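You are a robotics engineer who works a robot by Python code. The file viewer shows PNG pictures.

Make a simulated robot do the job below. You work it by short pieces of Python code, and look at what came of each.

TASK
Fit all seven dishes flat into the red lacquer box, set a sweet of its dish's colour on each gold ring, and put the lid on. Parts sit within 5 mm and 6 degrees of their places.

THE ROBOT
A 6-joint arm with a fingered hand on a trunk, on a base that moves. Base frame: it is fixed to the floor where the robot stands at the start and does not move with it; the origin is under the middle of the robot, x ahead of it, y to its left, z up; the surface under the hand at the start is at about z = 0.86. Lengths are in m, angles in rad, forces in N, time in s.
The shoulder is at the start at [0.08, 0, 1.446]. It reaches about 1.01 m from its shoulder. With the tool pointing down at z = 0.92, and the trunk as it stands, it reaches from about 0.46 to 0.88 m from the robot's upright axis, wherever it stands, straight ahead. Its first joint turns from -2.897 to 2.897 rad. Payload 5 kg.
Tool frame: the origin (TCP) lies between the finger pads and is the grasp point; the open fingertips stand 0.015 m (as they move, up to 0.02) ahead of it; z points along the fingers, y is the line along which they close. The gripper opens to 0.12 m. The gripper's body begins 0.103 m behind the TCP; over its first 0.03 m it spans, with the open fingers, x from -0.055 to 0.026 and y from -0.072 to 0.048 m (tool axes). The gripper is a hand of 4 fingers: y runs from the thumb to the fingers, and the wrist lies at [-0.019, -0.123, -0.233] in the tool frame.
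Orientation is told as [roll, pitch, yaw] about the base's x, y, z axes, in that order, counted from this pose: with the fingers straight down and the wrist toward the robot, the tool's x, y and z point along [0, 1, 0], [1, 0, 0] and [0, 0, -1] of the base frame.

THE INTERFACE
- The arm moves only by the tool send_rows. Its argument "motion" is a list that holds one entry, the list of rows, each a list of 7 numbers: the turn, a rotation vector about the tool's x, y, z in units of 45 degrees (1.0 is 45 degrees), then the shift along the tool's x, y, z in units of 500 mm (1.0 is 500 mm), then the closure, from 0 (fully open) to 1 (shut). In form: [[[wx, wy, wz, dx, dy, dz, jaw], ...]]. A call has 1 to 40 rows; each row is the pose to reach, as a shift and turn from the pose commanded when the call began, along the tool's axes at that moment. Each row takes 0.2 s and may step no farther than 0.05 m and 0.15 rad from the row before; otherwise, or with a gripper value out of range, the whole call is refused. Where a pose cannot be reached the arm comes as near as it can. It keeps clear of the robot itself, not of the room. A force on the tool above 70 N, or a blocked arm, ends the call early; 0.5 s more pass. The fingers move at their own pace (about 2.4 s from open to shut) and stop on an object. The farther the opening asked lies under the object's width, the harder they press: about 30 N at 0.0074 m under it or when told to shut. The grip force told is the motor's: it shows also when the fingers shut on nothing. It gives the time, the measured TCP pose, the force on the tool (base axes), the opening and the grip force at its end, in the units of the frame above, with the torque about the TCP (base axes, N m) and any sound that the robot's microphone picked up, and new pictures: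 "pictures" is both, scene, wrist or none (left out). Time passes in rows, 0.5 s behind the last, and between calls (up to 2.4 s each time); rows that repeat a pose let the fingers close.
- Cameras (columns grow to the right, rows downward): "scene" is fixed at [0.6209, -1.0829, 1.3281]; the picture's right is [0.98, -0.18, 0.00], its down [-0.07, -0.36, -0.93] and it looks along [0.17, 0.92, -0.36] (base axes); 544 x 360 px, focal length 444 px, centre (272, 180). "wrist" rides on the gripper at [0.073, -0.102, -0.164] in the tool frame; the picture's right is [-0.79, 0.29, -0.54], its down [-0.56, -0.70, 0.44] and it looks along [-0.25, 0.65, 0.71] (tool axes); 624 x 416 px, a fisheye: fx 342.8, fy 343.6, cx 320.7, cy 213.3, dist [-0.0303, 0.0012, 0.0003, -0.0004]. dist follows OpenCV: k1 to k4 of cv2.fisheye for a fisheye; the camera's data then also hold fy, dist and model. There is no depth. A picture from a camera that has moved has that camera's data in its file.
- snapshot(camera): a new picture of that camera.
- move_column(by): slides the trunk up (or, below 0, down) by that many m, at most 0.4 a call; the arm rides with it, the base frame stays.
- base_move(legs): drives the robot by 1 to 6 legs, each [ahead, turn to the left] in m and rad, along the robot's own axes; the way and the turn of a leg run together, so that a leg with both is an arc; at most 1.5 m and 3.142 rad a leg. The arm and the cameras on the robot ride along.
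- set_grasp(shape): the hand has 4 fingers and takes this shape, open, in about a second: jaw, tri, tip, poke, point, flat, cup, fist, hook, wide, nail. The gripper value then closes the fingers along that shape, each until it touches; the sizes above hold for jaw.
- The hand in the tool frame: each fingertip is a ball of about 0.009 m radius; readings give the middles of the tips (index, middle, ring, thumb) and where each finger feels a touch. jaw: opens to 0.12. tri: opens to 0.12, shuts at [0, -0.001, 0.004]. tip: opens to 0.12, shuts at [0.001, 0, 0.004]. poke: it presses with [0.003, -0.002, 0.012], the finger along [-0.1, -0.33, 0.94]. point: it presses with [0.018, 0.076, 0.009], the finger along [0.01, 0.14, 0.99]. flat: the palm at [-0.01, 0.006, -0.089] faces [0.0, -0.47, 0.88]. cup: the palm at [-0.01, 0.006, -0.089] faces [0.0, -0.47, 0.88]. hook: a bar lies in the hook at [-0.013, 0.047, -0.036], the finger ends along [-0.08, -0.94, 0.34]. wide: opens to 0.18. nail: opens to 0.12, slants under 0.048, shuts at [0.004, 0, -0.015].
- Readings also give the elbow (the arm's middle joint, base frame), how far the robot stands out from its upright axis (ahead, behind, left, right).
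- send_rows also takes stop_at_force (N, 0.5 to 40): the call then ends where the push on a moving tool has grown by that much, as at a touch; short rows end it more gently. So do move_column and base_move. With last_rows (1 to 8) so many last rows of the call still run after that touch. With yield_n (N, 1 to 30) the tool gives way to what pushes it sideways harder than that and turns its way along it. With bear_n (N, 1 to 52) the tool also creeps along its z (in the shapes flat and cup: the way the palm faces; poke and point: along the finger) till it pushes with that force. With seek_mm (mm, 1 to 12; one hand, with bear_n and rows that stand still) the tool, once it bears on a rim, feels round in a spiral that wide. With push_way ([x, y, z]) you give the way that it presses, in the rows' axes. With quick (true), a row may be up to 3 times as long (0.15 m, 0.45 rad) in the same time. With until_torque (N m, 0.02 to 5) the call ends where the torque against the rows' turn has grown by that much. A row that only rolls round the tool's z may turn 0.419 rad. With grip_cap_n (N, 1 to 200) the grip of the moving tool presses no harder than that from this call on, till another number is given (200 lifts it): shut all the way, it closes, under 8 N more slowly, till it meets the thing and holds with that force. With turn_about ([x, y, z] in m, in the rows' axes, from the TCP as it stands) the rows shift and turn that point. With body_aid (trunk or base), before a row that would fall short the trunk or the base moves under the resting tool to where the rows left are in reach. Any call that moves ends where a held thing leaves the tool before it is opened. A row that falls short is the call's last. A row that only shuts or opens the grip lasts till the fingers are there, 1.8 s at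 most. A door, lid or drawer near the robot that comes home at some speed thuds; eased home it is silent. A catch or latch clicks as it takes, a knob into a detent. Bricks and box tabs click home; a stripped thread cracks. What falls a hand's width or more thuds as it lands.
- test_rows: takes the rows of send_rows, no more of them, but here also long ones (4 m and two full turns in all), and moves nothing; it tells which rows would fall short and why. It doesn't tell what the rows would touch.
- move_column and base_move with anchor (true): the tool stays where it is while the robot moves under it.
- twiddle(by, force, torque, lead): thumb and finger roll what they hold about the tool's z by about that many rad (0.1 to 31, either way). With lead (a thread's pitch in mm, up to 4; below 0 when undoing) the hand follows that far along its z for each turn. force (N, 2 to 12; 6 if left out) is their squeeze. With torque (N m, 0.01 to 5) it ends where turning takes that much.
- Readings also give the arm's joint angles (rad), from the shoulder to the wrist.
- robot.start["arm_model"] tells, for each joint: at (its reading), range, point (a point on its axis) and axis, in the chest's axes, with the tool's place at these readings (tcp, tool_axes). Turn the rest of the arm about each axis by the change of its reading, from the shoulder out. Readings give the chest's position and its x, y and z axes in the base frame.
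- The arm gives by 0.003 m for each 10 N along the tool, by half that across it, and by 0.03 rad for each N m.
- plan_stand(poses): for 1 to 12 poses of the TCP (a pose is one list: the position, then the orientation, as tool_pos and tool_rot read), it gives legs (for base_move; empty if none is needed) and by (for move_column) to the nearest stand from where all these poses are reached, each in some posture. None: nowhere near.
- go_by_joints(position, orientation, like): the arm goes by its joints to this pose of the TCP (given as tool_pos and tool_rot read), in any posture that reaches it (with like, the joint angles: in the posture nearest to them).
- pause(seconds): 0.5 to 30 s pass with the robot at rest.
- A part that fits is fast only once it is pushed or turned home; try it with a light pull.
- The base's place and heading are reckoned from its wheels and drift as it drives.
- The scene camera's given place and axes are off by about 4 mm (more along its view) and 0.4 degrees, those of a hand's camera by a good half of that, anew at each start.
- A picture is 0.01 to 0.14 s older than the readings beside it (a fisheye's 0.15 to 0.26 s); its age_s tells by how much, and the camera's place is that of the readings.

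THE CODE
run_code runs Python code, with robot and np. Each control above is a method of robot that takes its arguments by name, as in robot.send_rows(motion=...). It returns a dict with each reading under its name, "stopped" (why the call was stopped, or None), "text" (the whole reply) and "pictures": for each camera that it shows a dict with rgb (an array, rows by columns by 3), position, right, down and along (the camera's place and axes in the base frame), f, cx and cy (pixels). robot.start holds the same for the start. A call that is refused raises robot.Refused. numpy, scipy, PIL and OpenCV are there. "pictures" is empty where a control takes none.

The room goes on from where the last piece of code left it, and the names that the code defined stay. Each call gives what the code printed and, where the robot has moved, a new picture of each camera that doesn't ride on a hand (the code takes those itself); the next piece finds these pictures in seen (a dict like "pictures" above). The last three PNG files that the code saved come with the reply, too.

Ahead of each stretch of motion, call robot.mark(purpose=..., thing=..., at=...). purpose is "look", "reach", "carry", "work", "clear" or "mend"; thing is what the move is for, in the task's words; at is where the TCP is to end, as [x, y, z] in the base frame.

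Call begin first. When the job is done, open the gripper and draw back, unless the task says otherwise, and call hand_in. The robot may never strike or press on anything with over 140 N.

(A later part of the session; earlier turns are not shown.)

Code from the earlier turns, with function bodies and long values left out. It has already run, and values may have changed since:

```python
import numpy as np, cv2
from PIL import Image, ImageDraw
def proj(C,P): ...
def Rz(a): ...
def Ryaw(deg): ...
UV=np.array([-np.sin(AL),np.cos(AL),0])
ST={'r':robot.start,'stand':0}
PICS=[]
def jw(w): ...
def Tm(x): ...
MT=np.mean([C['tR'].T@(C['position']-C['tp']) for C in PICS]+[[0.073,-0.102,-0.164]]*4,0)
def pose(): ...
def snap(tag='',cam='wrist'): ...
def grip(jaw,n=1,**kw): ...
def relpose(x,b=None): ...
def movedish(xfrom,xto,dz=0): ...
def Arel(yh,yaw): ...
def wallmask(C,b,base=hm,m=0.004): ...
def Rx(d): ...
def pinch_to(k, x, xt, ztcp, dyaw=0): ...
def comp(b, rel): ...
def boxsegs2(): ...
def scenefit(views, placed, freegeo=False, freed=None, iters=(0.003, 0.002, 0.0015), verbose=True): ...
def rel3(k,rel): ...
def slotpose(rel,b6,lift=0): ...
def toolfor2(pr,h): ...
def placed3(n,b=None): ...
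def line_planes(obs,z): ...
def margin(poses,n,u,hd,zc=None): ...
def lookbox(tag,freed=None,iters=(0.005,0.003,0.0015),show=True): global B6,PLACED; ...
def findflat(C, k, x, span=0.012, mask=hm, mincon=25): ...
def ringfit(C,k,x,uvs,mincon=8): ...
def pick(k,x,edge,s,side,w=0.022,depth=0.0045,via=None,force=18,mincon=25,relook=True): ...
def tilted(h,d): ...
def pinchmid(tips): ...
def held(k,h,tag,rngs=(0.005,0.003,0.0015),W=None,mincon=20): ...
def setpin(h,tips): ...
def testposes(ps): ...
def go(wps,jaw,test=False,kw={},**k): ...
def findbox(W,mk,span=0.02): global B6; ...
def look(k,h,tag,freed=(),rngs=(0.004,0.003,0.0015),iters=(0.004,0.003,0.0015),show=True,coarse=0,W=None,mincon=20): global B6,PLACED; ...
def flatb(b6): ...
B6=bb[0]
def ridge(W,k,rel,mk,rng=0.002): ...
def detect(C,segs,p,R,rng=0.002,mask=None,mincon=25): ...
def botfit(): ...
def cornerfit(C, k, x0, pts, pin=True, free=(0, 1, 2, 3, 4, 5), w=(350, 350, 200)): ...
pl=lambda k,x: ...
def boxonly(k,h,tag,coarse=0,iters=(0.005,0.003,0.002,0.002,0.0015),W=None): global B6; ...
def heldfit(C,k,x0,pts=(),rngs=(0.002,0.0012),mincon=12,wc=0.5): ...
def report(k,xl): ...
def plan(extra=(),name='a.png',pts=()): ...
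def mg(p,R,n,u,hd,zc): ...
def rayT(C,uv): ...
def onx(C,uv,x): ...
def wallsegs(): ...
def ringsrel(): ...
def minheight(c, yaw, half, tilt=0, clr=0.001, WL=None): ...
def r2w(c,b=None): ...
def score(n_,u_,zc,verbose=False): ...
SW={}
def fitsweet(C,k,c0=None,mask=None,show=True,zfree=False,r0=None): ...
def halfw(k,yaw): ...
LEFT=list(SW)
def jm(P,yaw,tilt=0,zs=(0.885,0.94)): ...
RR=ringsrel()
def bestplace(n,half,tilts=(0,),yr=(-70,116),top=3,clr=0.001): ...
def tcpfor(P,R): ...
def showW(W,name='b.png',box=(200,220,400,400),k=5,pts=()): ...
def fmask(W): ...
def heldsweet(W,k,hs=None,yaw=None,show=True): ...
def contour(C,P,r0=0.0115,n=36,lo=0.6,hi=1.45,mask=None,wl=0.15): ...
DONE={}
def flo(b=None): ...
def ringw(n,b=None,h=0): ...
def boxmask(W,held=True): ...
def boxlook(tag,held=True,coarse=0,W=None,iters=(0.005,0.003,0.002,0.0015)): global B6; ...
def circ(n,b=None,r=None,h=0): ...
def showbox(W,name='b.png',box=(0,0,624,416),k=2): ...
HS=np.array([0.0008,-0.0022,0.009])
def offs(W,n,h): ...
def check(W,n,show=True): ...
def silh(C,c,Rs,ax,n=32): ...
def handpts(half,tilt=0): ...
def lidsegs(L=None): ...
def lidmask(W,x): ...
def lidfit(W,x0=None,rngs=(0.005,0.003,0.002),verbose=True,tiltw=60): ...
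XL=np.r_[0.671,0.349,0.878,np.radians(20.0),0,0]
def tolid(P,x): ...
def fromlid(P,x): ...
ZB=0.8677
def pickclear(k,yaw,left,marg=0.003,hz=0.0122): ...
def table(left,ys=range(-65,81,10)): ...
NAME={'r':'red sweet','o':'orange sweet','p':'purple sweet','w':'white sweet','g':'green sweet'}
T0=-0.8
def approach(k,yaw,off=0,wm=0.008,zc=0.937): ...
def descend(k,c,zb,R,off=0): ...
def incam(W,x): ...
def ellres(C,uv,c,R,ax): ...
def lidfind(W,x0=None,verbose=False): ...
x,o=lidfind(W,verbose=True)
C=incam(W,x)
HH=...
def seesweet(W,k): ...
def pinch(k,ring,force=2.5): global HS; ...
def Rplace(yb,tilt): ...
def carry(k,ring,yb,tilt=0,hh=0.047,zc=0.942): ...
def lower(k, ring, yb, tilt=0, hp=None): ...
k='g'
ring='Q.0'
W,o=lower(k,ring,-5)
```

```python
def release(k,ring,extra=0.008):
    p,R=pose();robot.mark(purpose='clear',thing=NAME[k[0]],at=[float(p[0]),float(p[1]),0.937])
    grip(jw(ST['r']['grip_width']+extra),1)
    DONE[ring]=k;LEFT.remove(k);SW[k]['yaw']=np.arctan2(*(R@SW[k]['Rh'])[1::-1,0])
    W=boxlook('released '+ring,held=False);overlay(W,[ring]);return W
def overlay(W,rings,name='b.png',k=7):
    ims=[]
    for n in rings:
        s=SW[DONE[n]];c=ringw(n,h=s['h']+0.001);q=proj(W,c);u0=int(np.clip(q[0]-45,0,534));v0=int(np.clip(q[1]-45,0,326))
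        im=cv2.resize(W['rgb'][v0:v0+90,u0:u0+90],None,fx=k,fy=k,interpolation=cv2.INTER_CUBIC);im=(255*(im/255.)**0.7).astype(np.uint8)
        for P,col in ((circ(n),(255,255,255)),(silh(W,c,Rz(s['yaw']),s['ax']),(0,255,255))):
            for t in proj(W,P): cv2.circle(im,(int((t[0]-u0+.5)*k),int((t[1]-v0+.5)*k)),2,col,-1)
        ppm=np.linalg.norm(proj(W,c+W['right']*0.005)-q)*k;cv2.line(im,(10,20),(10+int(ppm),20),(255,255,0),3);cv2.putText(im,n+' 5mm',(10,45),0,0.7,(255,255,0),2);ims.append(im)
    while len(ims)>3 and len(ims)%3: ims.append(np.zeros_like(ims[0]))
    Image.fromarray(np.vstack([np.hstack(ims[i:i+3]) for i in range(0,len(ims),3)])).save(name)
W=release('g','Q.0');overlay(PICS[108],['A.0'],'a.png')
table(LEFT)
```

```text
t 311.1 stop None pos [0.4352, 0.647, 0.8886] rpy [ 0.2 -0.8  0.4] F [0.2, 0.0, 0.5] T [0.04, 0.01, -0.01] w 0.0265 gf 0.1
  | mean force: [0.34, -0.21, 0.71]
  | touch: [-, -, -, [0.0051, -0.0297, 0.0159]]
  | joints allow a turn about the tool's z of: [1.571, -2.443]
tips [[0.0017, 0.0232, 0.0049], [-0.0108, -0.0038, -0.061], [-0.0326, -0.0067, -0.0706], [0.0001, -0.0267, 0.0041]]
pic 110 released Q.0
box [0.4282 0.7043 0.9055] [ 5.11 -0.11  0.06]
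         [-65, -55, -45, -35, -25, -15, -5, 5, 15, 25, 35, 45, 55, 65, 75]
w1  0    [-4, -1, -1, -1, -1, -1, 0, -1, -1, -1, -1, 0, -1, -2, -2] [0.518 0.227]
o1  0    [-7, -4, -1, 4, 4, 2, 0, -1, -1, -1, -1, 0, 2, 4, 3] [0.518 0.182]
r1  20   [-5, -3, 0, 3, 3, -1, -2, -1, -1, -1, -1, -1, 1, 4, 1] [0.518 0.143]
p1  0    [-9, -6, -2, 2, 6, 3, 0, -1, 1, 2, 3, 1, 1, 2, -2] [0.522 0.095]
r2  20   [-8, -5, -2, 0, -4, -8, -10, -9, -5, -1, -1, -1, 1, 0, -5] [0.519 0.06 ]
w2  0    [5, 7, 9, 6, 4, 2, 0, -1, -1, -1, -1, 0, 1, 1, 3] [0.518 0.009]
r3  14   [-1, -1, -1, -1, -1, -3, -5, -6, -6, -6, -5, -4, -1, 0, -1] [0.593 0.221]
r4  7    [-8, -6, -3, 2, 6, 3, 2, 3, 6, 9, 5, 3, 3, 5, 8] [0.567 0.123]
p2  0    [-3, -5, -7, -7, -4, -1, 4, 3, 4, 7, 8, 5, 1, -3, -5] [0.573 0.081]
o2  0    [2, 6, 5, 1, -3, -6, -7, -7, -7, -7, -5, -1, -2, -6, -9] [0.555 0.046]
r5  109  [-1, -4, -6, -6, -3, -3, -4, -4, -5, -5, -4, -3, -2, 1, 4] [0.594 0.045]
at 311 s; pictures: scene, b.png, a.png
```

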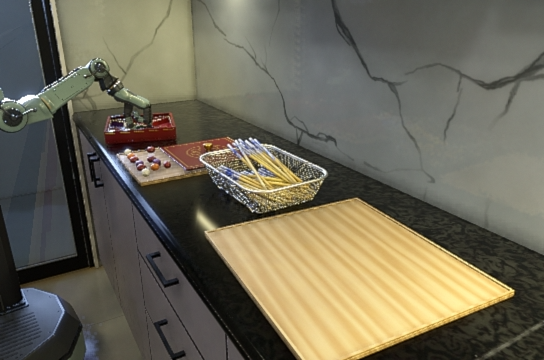

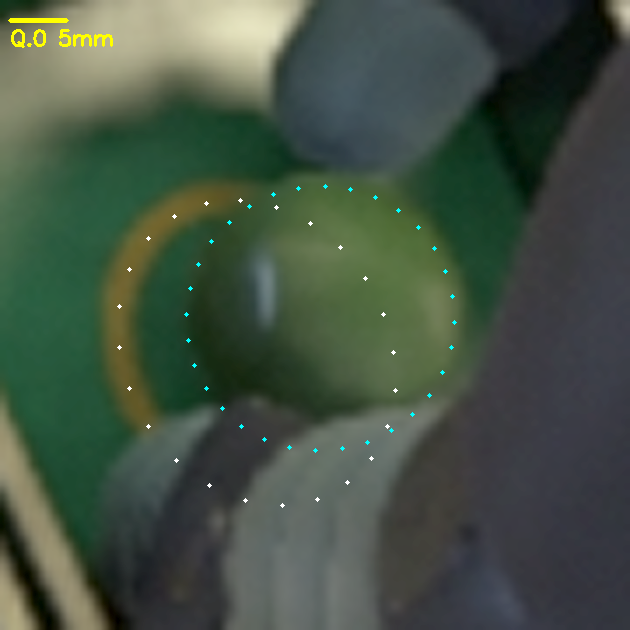

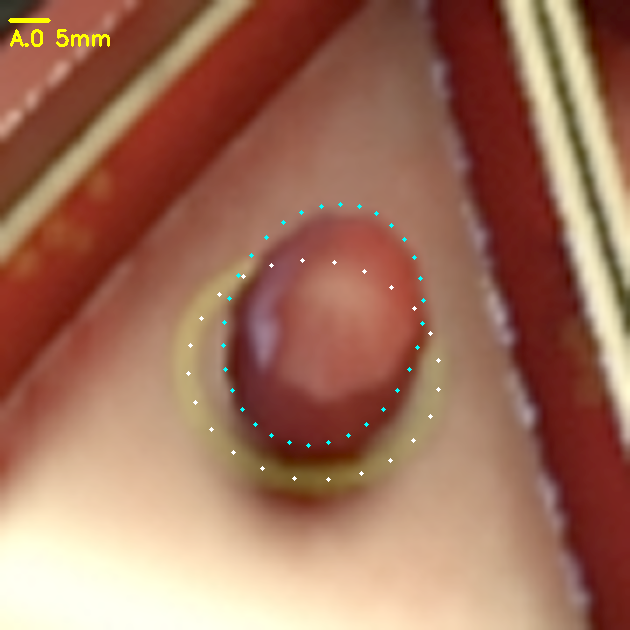

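```python
def approach(k,yaw,off=0,wm=0.007,zc=0.937):
    R=Ryaw(yaw)@Rx(T0);c=fromlid(SW[k]['l'],XL);wo=2*halfw(k,yaw)+wm;p,R0_=pose()
    robot.mark(purpose='reach',thing=NAME[k[0]],at=[float(c[0]),float(c[1]),0.8835])
    t=tcpfor(np.r_[c[:2],ZB+0.038],R)+R[:,1]*off
    w=[(np.r_[t[:2],zc],R),(t,R)]
    if p[2]<zc-0.012: w=[(np.r_[p[:2],zc+0.008],R0_)]+w
    go(w,jw(wo),v=0.04,wr=0.13,blend=0.025,acc=3,jaw0=ST['jaw'],jspan=(0.35,0.7),hold=1)
    W=snap('low '+k);c,uv,zb=seesweet(W,k);showW(W,'a.png',box=(180,200,400,400),k=4,pts=uv);return W,c,zb,R
def descend(k,c,zb,R,off=0):
    t=tcpfor(np.r_[c[:2],zb+0.0113],R)+R[:,1]*off
    r=go([(t+[0,0,0.014],R),(t-[0,0,0.002],R)],ST['jaw'],v=0.006,blend=0.005,acc=1,hold=1,kw=dict(stop_at_force=3))
    W=snap('down '+k);c,uv,zb=seesweet(W,k);showW(W,pts=uv);print('tcp over board %.4f'%(W['tp'][2]-zb),W['tips'][[0,3]].tolist());return W,c
k='r4'
W,c,zb,R=approach(k,11)
W,c=descend(k,c,zb,R)
```

```text
t 314.4 stop None pos [0.4917, 0.3044, 0.9115] rpy [-0.2 -0.7 10.8] F [0.2, 0.6, -0.3] T [0.0, -0.03, -0.01] w 0.0322 gf 0.0
  | joints allow a turn about the tool's z of: [1.745, -1.571]
pic 111 low r4
r4 lid n 109 board z 0.8680 at [0.492  0.3077 0.875 ] pred [0.4925 0.3082] n 32 in tool [ 3.7 -0.7 36.1]
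t 316.5 stop stopped in row 7: the force on the tool changed by as much as was asked; the commanded pose now lies on the row's line, as far along as the tool got pos [0.4927, 0.3088, 0.8836] rpy [-0.2 -0.7 10.8] F [0.4, -1.0, -0.3] T [-0.01, 0.03, 0.01] w 0.0325 gf 0.1
  | touch: [-, -, -, [0.0037, -0.0311, 0.0165]]
  | joints allow a turn about the tool's z of: [1.92, -2.443]
  | stopped in row 7: the force on the tool changed by as much as was asked; the commanded pose now lies on the row's line, as far along as the tool got
pic 112 down r4
r4 lid n 103 board z 0.8680 at [0.4911 0.3076 0.875 ] pred [0.4916 0.3081] n 29 in tool [-0.2 -2.1  8.4]
tcp over board 0.0155 [[0.0011, 0.0269, 0.0049], [0.0001, -0.0287, 0.0047]]
at 316 s; pictures: scene, a.png, b.png
```

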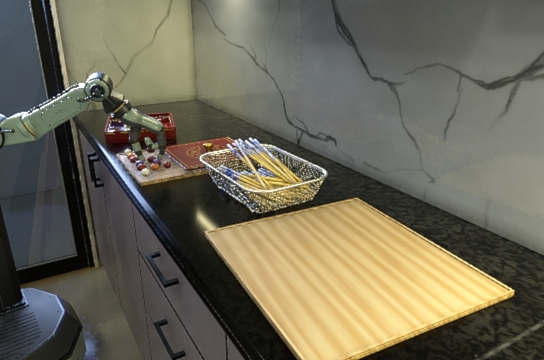

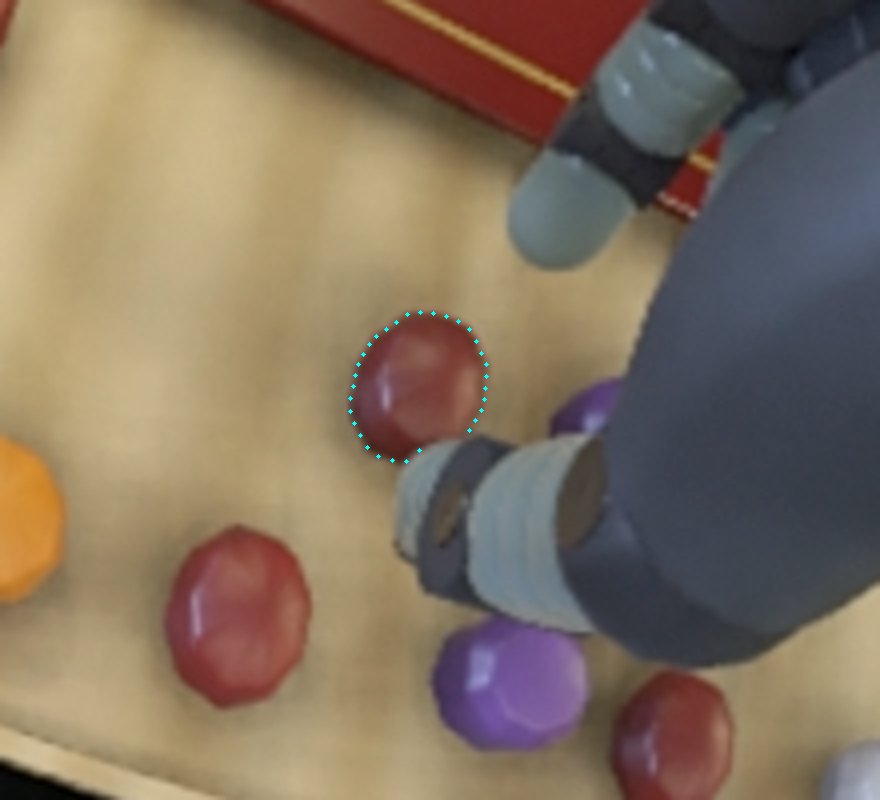

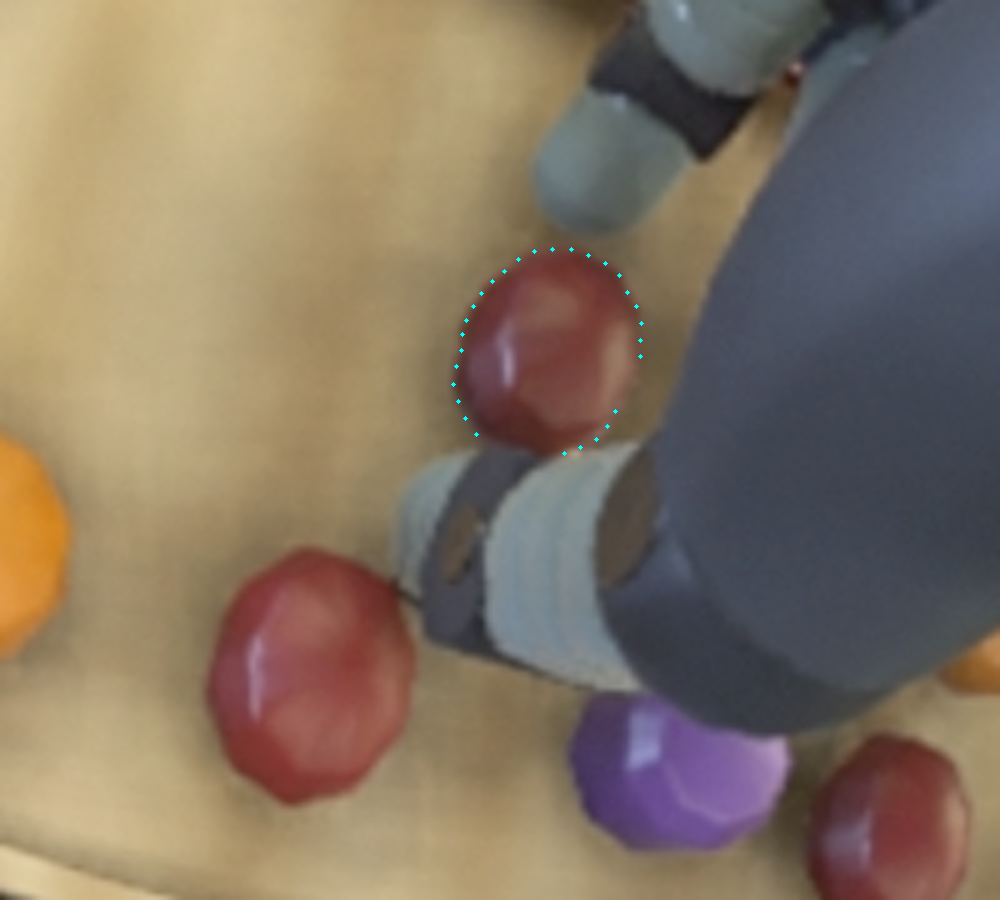

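```python
r=pinch('r4','A.2')
```

```text
t 317.6 stop None pos [0.4927, 0.3089, 0.8836] rpy [-0.2 -0.7 10.8] F [0.2, -0.4, 0.7] T [0.01, 0.02, 0.02] w 0.0231 gf 2.6
  | mean force: [-0.35, -0.19, 0.76]
  | touch: [[-0.0003, 0.0137, 0.0066], -, -, [-0.0005, -0.0171, 0.0083]]
  | joints allow a turn about the tool's z of: [1.92, -2.443]
tips [[0.0011, 0.0209, 0.0057], [-0.012, -0.0039, -0.0597], [-0.0324, -0.0074, -0.0702], [0.0005, -0.0232, 0.0044]]
t 318.8 stop None pos [0.4907, 0.3088, 0.8968] rpy [-0.2 -0.7 10.8] F [0.1, 0.6, 0.3] T [0.01, -0.02, 0.0] w 0.0239 gf 2.6
  | touch: [[-0.0006, 0.0128, 0.0068], -, -, [-0.0009, -0.0147, 0.0066]]
  | joints allow a turn about the tool's z of: [1.745, -1.745]
pic 113 lifted r4
held r4 [-2.4 -1.2 12.4] n 28 mad 0.19 mid [ 0.7 -1.1  4.6]
HS [-1.6 -2.2 10.6] [-0.9 -3.3  8.7]
at 319 s; pictures: scene, b.png
```

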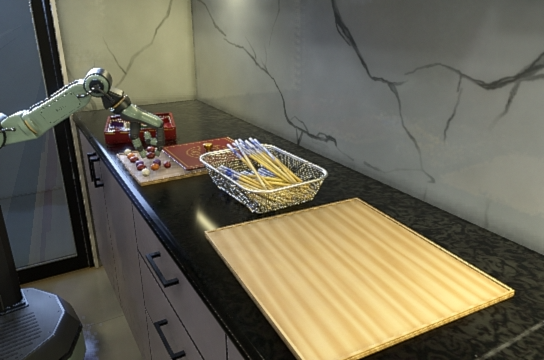

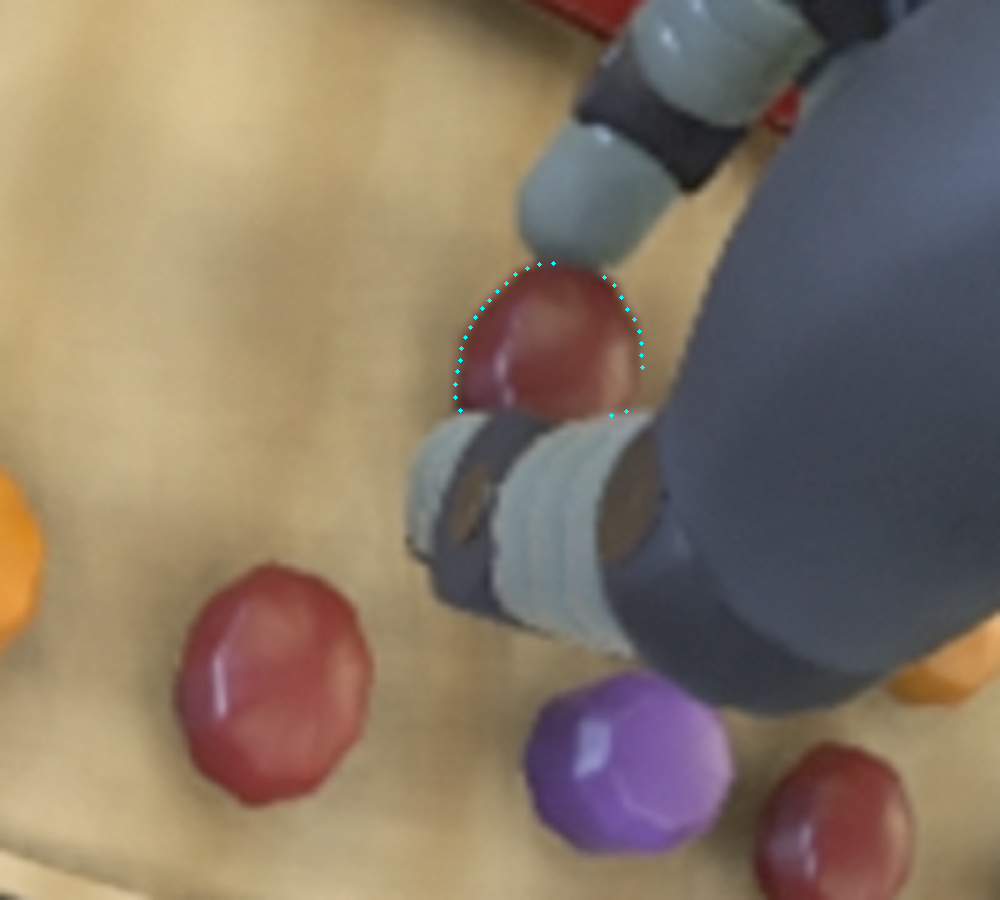

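```python
p,R=pose()
r=go([(np.r_[p[:2],0.912],R),(np.r_[p[:2]+UV[:2]*0.05,0.918],R)],1.0,v=0.012,blend=0.012,acc=2,hold=1)
W=snap('creep r4');h,uv=heldsweet(W,k,hs=HS);showW(W,pts=uv)
```

```text
t 320.6 stop None pos [0.4773, 0.3559, 0.9184] rpy [-0.2 -0.7 10.8] F [0.7, 0.2, -0.7] T [0.04, 0.01, 0.02] w 0.0242 gf 2.5
  | touch: [[0.0, 0.013, 0.0067], -, -, [-0.001, -0.0152, 0.0059]]
  | joints allow a turn about the tool's z of: [1.571, -1.571]
pic 114 creep r4
held r4 [-2.4 -1.3 12.2] n 31 mad 0.22 mid [ 0.7 -1.1  4.6]
at 321 s; pictures: scene, b.png
```

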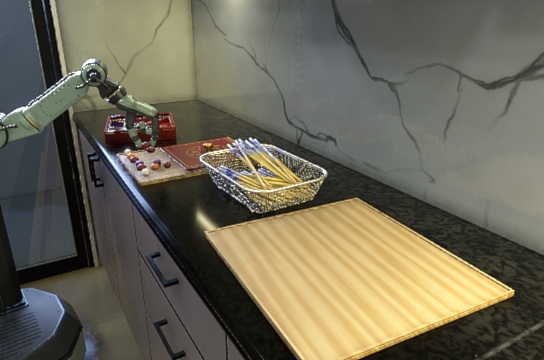

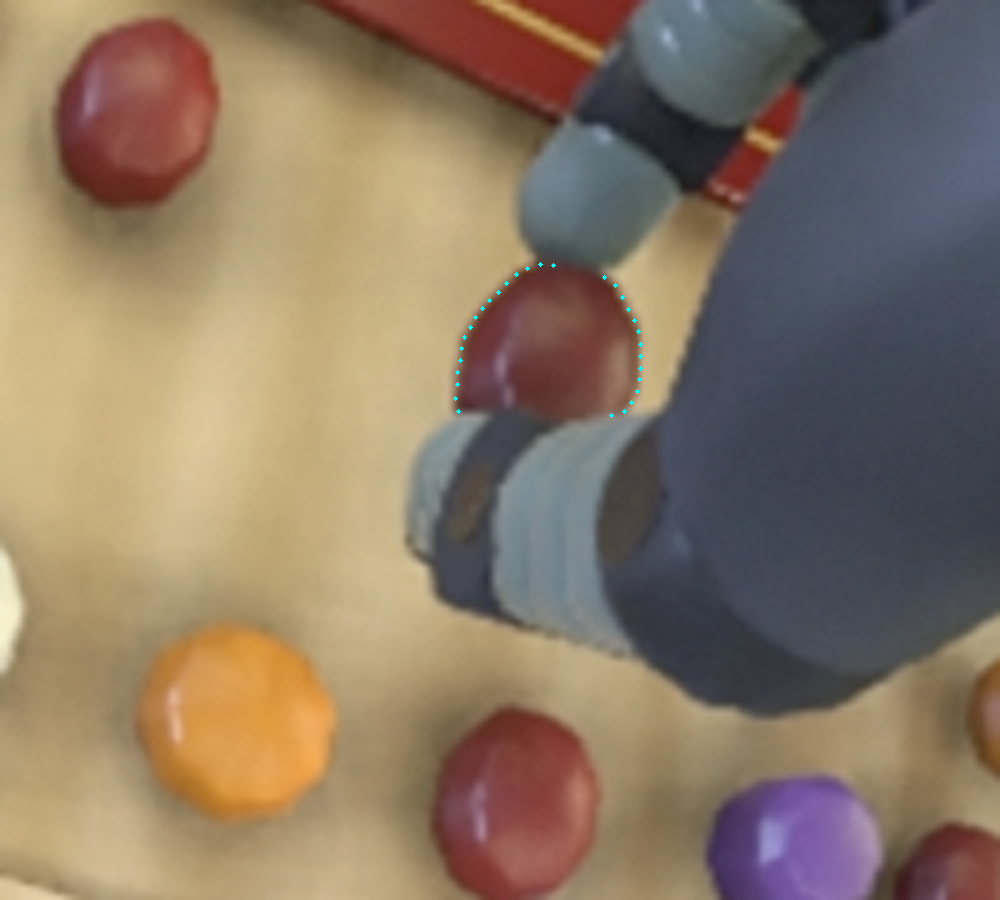

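```python
HS=np.array([-0.0011,-0.0025,0.0092]);ring='A.2'
W=carry(k,ring,-21);W,o=lower(k,ring,-21,hp=0.012)
```

```text
t 324.0 stop None pos [0.3789, 0.7903, 0.9263] rpy [  0.3  -0.7 -15.8] F [-1.0, -0.3, -0.3] T [-0.02, 0.0, -0.01] w 0.0222 gf 2.6
  | touch: [[-0.0001, 0.0127, 0.0069], -, -, [-0.0007, -0.0155, 0.007]]
  | joints allow a turn about the tool's z of: [0.698, -2.618]
pic 115 over A.2
coarse [1.1789972e+03 4.0000000e-04 5.2000000e-03 1.7500000e-02]
box [0.4289 0.7049 0.9013] [5.12 0.28 0.08]
t 326.5 stop stopped in row 9: the force on the tool changed by as much as was asked; the commanded pose now lies on the row's line, as far along as the tool got pos [0.3778, 0.7912, 0.8896] rpy [  0.1  -0.9 -16. ] F [0.9, 1.1, 0.8] T [-0.01, -0.01, -0.02] w 0.0225 gf 2.2
  | touch: [[0.0005, 0.0128, 0.0077], -, -, [-0.0006, -0.0152, 0.0075]]
  | joints allow a turn about the tool's z of: [0.698, -2.443]
  | stopped in row 9: the force on the tool changed by as much as was asked; the commanded pose now lies on the row's line, as far along as the tool got
pic 116 down A.2
box [0.4288 0.7046 0.9051] [ 5.09  0.08 -0.01]
offset [-1.1  0.3 10.4] drop 3.4
at 326 s; pictures: scene, a.png, b.png
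```

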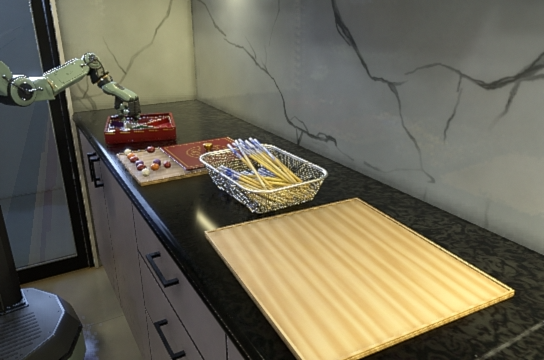

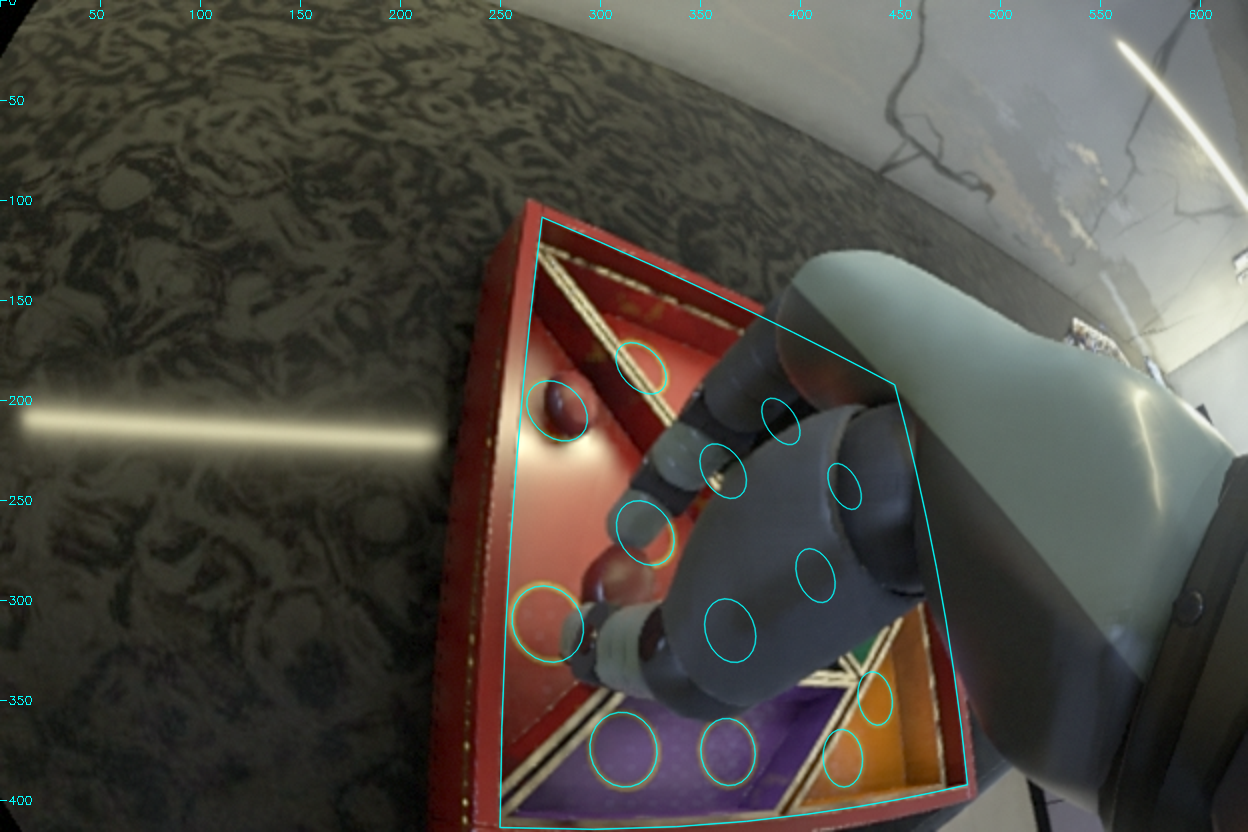

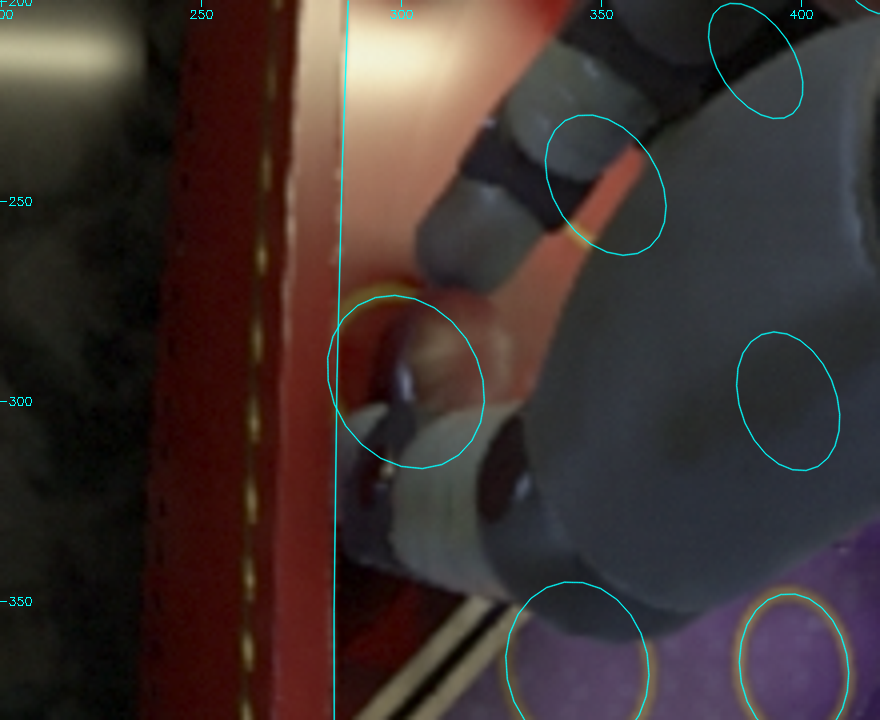

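```python
def release(k,ring,extra=0.004):
    p,R=pose();robot.mark(purpose='clear',thing=NAME[k[0]],at=[float(p[0]),float(p[1]),0.937])
    Rs=R@SW[k]['Rh'];w=2*np.linalg.norm(SW[k]['ax']*SW[k]['Rh'][1])+extra
    grip(jw(w),1)
    DONE[ring]=k;LEFT.remove(k);SW[k]['yaw']=np.arctan2(Rs[1,0],Rs[0,0])
    W=boxlook('released '+ring,held=False);overlay(W,[ring],'c.png');return W
W=release('r4','A.2')
k='w2'
W,c,zb,R=approach(k,-22)
W,c=descend(k,c,zb,R)
```

```text
t 327.9 stop None pos [0.3779, 0.7912, 0.8893] rpy [ -0.1  -0.9 -16. ] F [0.3, 0.1, -0.3] T [0.04, 0.0, 0.01] w 0.0311 gf 0.0
  | mean force: [0.3, 0.18, 0.42]
  | joints allow a turn about the tool's z of: [0.698, -2.443]
tips [[0.0, 0.0258, 0.0048], [-0.0112, -0.0044, -0.0568], [-0.0328, -0.0075, -0.0655], [-0.0004, -0.0273, 0.0046]]
pic 117 released A.2
box [0.4286 0.704  0.9049] [ 5.11  0.01 -0.03]
t 332.5 stop None pos [0.4849, 0.1826, 0.9102] rpy [ -0.2  -0.9 -22.1] F [-0.2, -0.5, 1.0] T [0.02, -0.03, 0.0] w 0.029 gf 0.0
  | joints allow a turn about the tool's z of: [1.396, -1.92]
pic 118 low w2
w2 lid n 128 board z 0.8657 at [0.484  0.1831 0.8752] pred [0.4862 0.1824] n 25 in tool [ 1.  -2.  35.1]
t 334.6 stop stopped in row 8: the force on the tool changed by as much as was asked; the commanded pose now lies on the row's line, as far along as the tool got pos [0.4844, 0.1831, 0.884] rpy [ -0.2  -0.9 -22.1] F [-0.2, -0.9, 1.0] T [0.01, 0.02, -0.03] w 0.0287 gf 0.0
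  | touch: [-, -, -, [0.0042, -0.0291, 0.0161]]
  | joints allow a turn about the tool's z of: [1.571, -2.793]
  | stopped in row 8: the force on the tool changed by as much as was asked; the commanded pose now lies on the row's line, as far along as the tool got
pic 119 down w2
w2 lid n 105 board z 0.8672 at [0.4832 0.1848 0.8767] pred [0.4853 0.1837] n 29 in tool [ 1.1 -2.1  6.9]
tcp over board 0.0164 [[0.0011, 0.0243, 0.0049], [-0.0004, -0.025, 0.0031]]
at 335 s; pictures: scene, c.png, a.png, b.png
```

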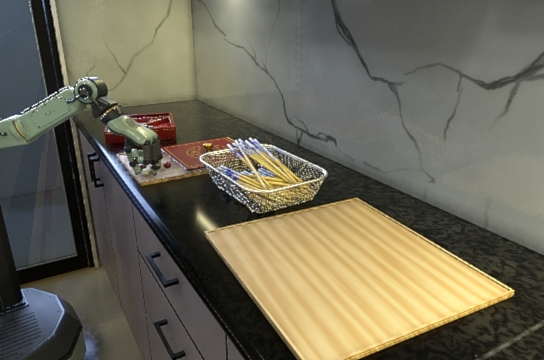

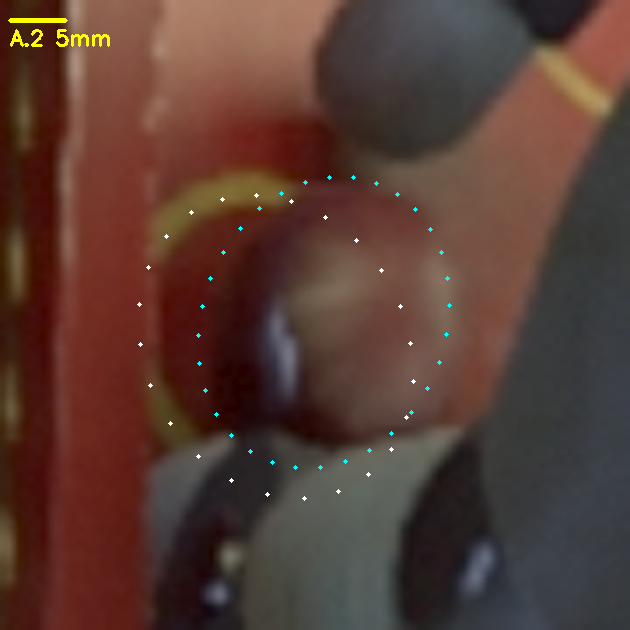

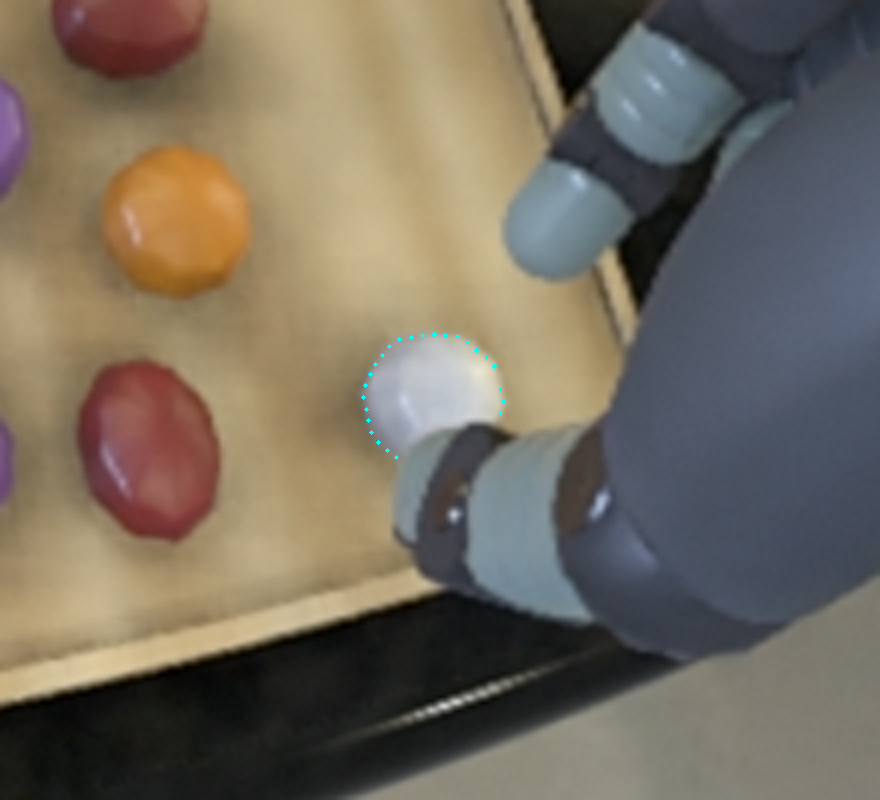

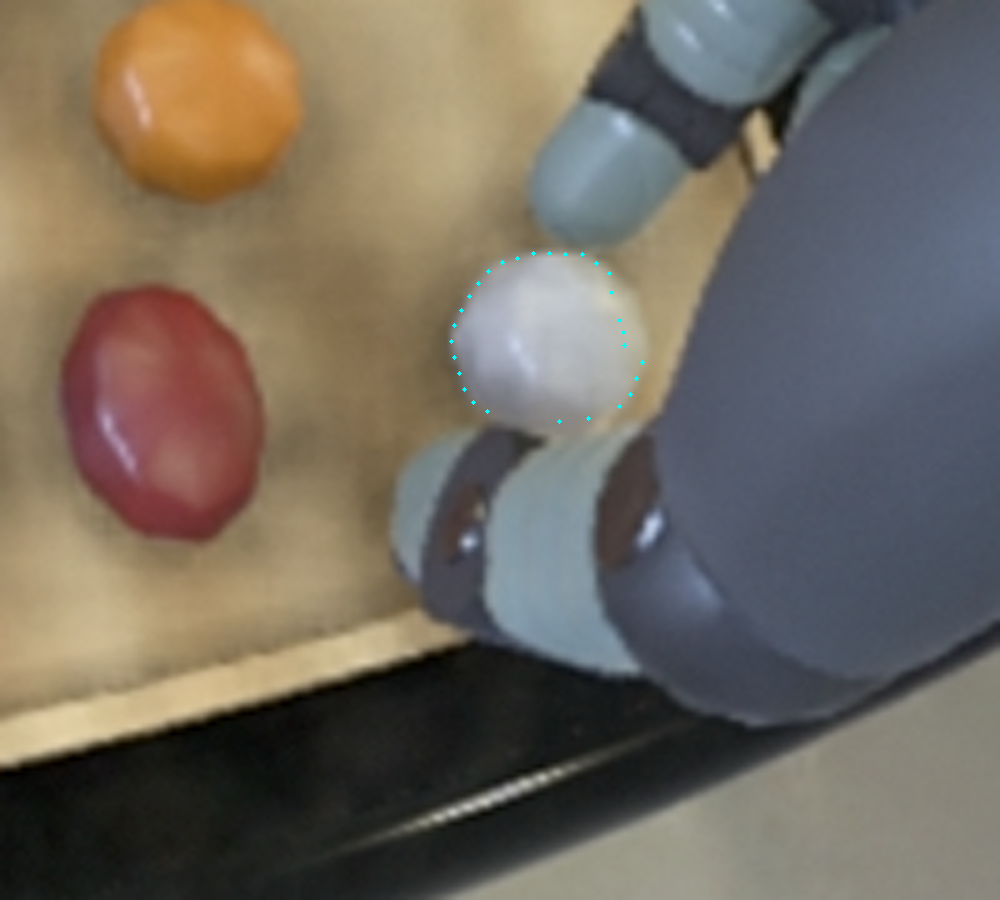

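```python
r=pinch('w2','S1.0')
WL=wallsegs();RR=ringsrel()
for n in ('S1.0','S2.0'):
    for t in (0,-6,6):
        ys=np.arange(-40,116,10)
        print(n,t,[(int(y),int(round(1e3*minheight(RR[n],y,0.0205,t,0.0003,WL))),int(round(1e3*minheight(RR[n],y,0.0228,t,0.0003,WL)))) for y in ys])
```

```text
t 335.7 stop None pos [0.4843, 0.1829, 0.8839] rpy [ -0.2  -1.  -22.1] F [0.3, 0.3, 0.8] T [0.0, 0.03, 0.01] w 0.0181 gf 2.7
  | mean force: [0.22, 0.21, 0.46]
  | touch: [[-0.0004, 0.0112, 0.006], -, -, [-0.0006, -0.0132, 0.0069]]
  | joints allow a turn about the tool's z of: [1.571, -2.793]
tips [[0.0018, 0.018, 0.0055], [-0.0112, -0.0042, -0.0599], [-0.0331, -0.0076, -0.0693], [0.0004, -0.0205, 0.004]]
t 336.8 stop None pos [0.4837, 0.185, 0.8979] rpy [ -0.2  -1.  -22.1] F [-0.8, -0.6, -0.1] T [0.0, -0.01, -0.02] w 0.0184 gf 1.9
  | touch: [[-0.0003, 0.011, 0.0065], -, -, [-0.0008, -0.0127, 0.0061]]
  | joints allow a turn about the tool's z of: [1.396, -2.094]
pic 120 lifted w2
held w2 [-0.4 -1.1 11.5] n 25 mad 0.39 mid [ 1.1 -1.3  4.8]
HS [ 0.7 -2.7  8.8] [ 1.8 -4.2  6.2]
S1.0 0 [(-40, 36, 38), (-30, 33, 33), (-20, 33, 33), (-10, 33, 33), (0, 30, 33), (10, 34, 34), (20, 34, 34), (30, 34, 34), (40, 34, 36), (50, 38, 40), (60, 41, 46), (70, 42, 47), (80, 46, 47), (90, 43, 47), (100, 46, 47), (110, 42, 47)]
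S1.0 -6 [(-40, 36, 36), (-30, 36, 36), (-20, 36, 36), (-10, 31, 36), (0, 29, 31), (10, 32, 32), (20, 32, 32), (30, 32, 33), (40, 37, 39), (50, 41, 43), (60, 43, 45), (70, 44, 49), (80, 45, 50), (90, 45, 50), (100, 45, 50), (110, 44, 49)]
S1.0 6 [(-40, 39, 41), (-30, 31, 35), (-20, 31, 31), (-10, 31, 31), (0, 32, 33), (10, 33, 37), (20, 36, 37), (30, 36, 37), (40, 36, 37), (50, 36, 38), (60, 39, 44), (70, 44, 44), (80, 44, 44), (90, 44, 44), (100, 44, 44), (110, 44, 44)]
S2.0 0 [(-40, 34, 34), (-30, 34, 34), (-20, 34, 34), (-10, 33, 34), (0, 33, 33), (10, 34, 34), (20, 34, 34), (30, 34, 34), (40, 34, 34), (50, 34, 34), (60, 34, 34), (70, 34, 34), (80, 30, 34), (90, 28, 33), (100, 33, 33), (110, 33, 33)]
S2.0 -6 [(-40, 32, 36), (-30, 36, 36), (-20, 36, 36), (-10, 36, 36), (0, 36, 36), (10, 36, 36), (20, 36, 36), (30, 36, 36), (40, 32, 36), (50, 32, 31), (60, 32, 32), (70, 32, 32), (80, 32, 32), (90, 30, 32), (100, 32, 36), (110, 36, 36)]
S2.0 6 [(-40, 36, 37), (-30, 36, 37), (-20, 36, 37), (-10, 32, 36), (0, 32, 33), (10, 33, 37), (20, 36, 37), (30, 36, 37), (40, 36, 37), (50, 36, 37), (60, 36, 37), (70, 36, 37), (80, 32, 36), (90, 30, 32), (100, 31, 31), (110, 31, 31)]
at 337 s; pictures: scene, b.png
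```

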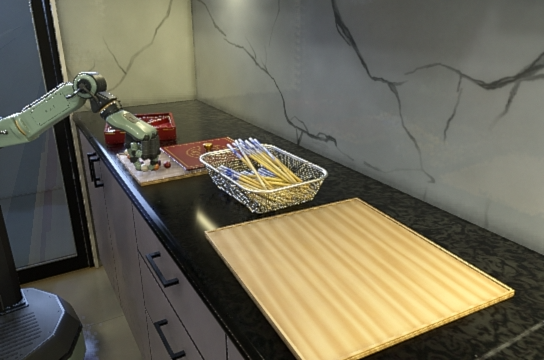

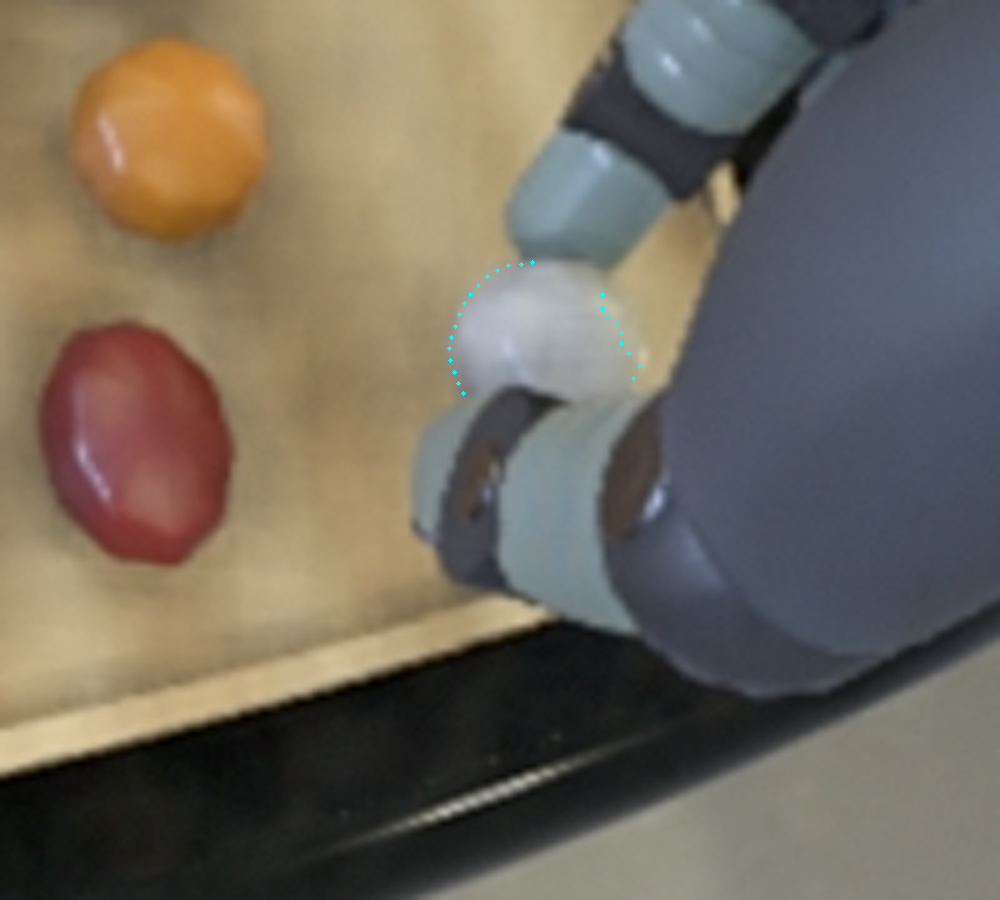

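```python
HS=np.array([0.0001,-0.0016,0.0078]);ring='S1.0'
W=carry(k,ring,0,hh=0.05);W,o=lower(k,ring,0,hp=0.0345)
```

```text
t 340.1 stop None pos [0.4966, 0.6163, 0.9277] rpy [-0.1 -0.4  5.1] F [-0.2, 0.1, -0.4] T [0.02, 0.02, 0.0] w 0.0184 gf 2.9
  | touch: [[0.001, 0.0112, 0.0066], -, -, [-0.0006, -0.0125, 0.0065]]
  | joints allow a turn about the tool's z of: [1.571, -2.094]
pic 121 over S1.0
coarse [2.1295674e+03 4.0000000e-04 4.0000000e-04 0.0000000e+00]
box [0.4298 0.7051 0.9012] [5.08 0.17 0.02]
t 342.1 stop stopped in row 6: the force on the tool changed by as much as was asked; the commanded pose now lies on the row's line, as far along as the tool got pos [0.4988, 0.6131, 0.9056] rpy [-0.1 -1.1  5.1] F [-1.7, -0.6, 1.3] T [0.02, 0.03, 0.0] w 0.0186 gf 2.9
  | touch: [[0.0015, 0.014, 0.0078], -, -, [0.0002, -0.0133, 0.0056]]
  | joints allow a turn about the tool's z of: [1.571, -1.92]
  | stopped in row 6: the force on the tool changed by as much as was asked; the commanded pose now lies on the row's line, as far along as the tool got
pic 122 down S1.0
box [0.4277 0.7038 0.9055] [ 5.15 -0.05  0.18]
offset [ 2.4 -1.9 27.8] drop 18.3
at 342 s; pictures: scene, a.png, b.png
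```

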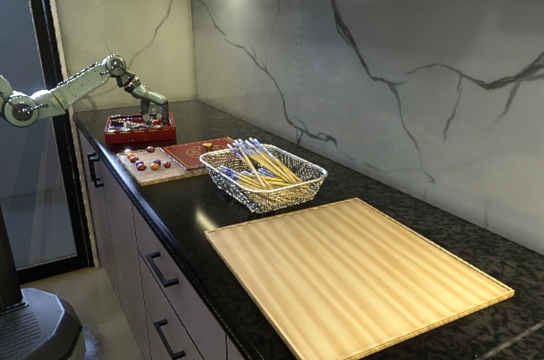

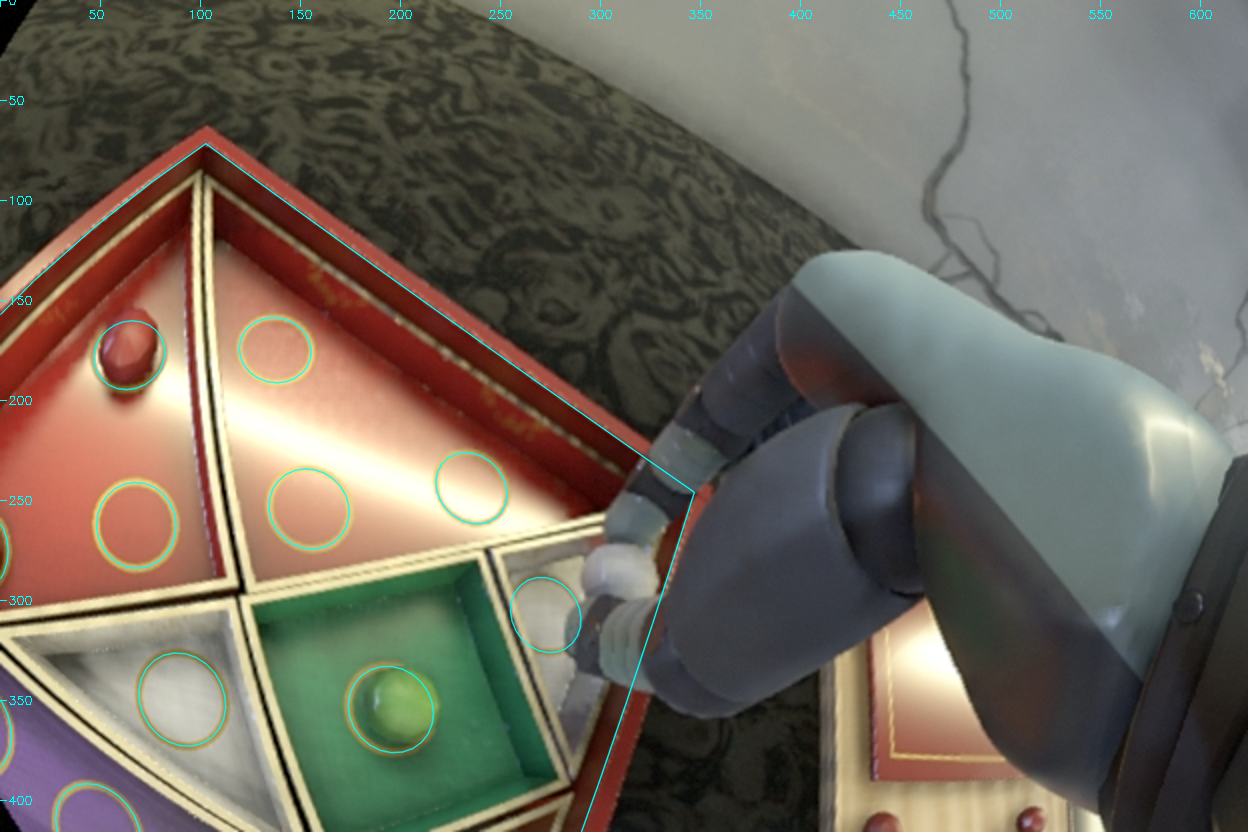

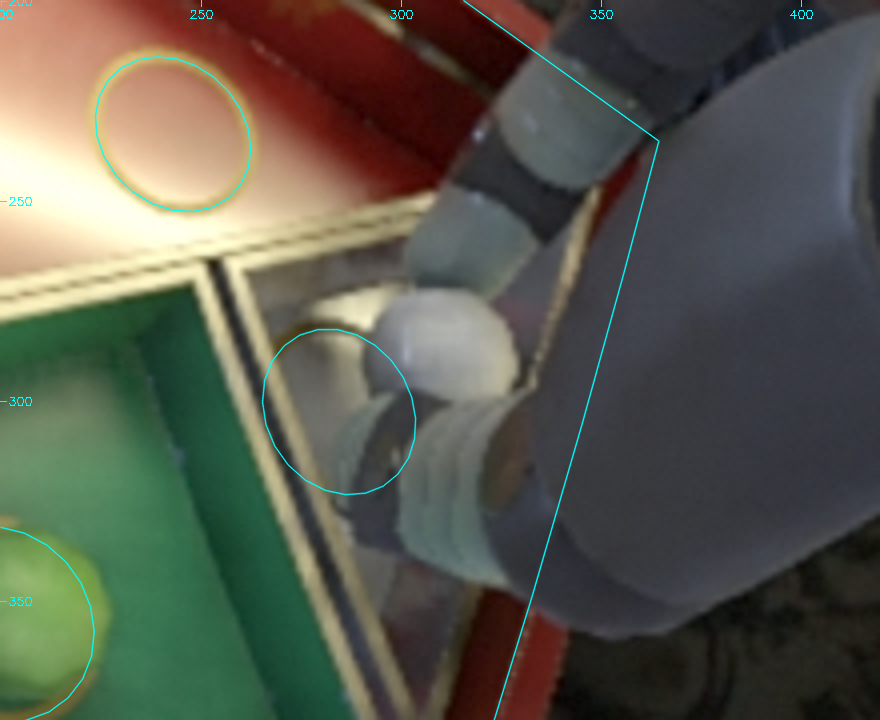

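```python
def trim(k,ring,o,dz=0):
    p,R=pose();Rb=Tm(B6)[1]
    go([(p+Rb@np.r_[-o[:2]*1e-3,dz],R)],1.0,v=0.003,acc=1,hold=1)
    W=boxlook('trim '+ring);o=offs(W,ring,HS);print('offset',np.round(o,1),'drop %.1f'%(o[2]-SW[k]['h']*1e3-2));return W,o
W,o=trim(k,ring,o,dz=0.003)
```

```text
t 343.1 stop None pos [0.4981, 0.6167, 0.9084] rpy [-0.1 -1.1  5.1] F [0.9, -0.5, -0.3] T [0.01, -0.01, 0.01] w 0.0186 gf 1.9
  | touch: [[-0.0007, 0.0112, 0.0063], -, -, [0.0004, -0.0144, 0.0083]]
  | joints allow a turn about the tool's z of: [1.571, -2.094]
pic 123 trim S1.0
box [0.4269 0.7034 0.9052] [ 5.12 -0.    0.09]
offset [ 1.3  0.9 31.1] drop 19.6
at 343 s; pictures: scene
```

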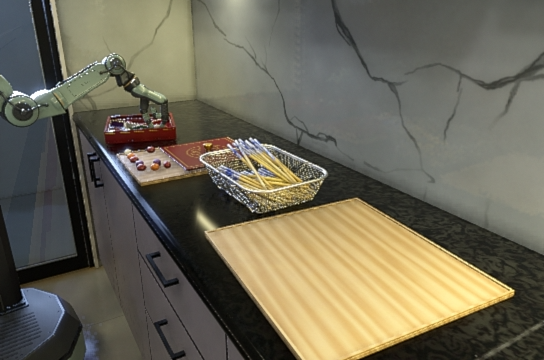

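```python
W=release(k,ring)
showbox(W,box=(200,200,420,380),k=4)
```

```text
t 344.6 stop None pos [0.497, 0.6145, 0.9083] rpy [-0.1 -1.1  5.1] F [0.5, -2.3, 2.2] T [-0.08, 0.01, 0.05] w 0.0306 gf 2.2
  | mean force: [0.34, -1.15, 0.97]
  | touch: [[0.0053, 0.0241, 0.0144], -, -, [0.0042, -0.0277, 0.0134]]
  | joints allow a turn about the tool's z of: [1.571, -2.094]
tips [[0.0007, 0.0228, 0.0042], [-0.0111, -0.0038, -0.0584], [-0.0331, -0.0078, -0.0688], [-0.0007, -0.0226, 0.0028]]
pic 124 released S1.0
box [0.4282 0.7043 0.9052] [5.12 0.02 0.04]
at 345 s; pictures: scene, c.png, b.png
```

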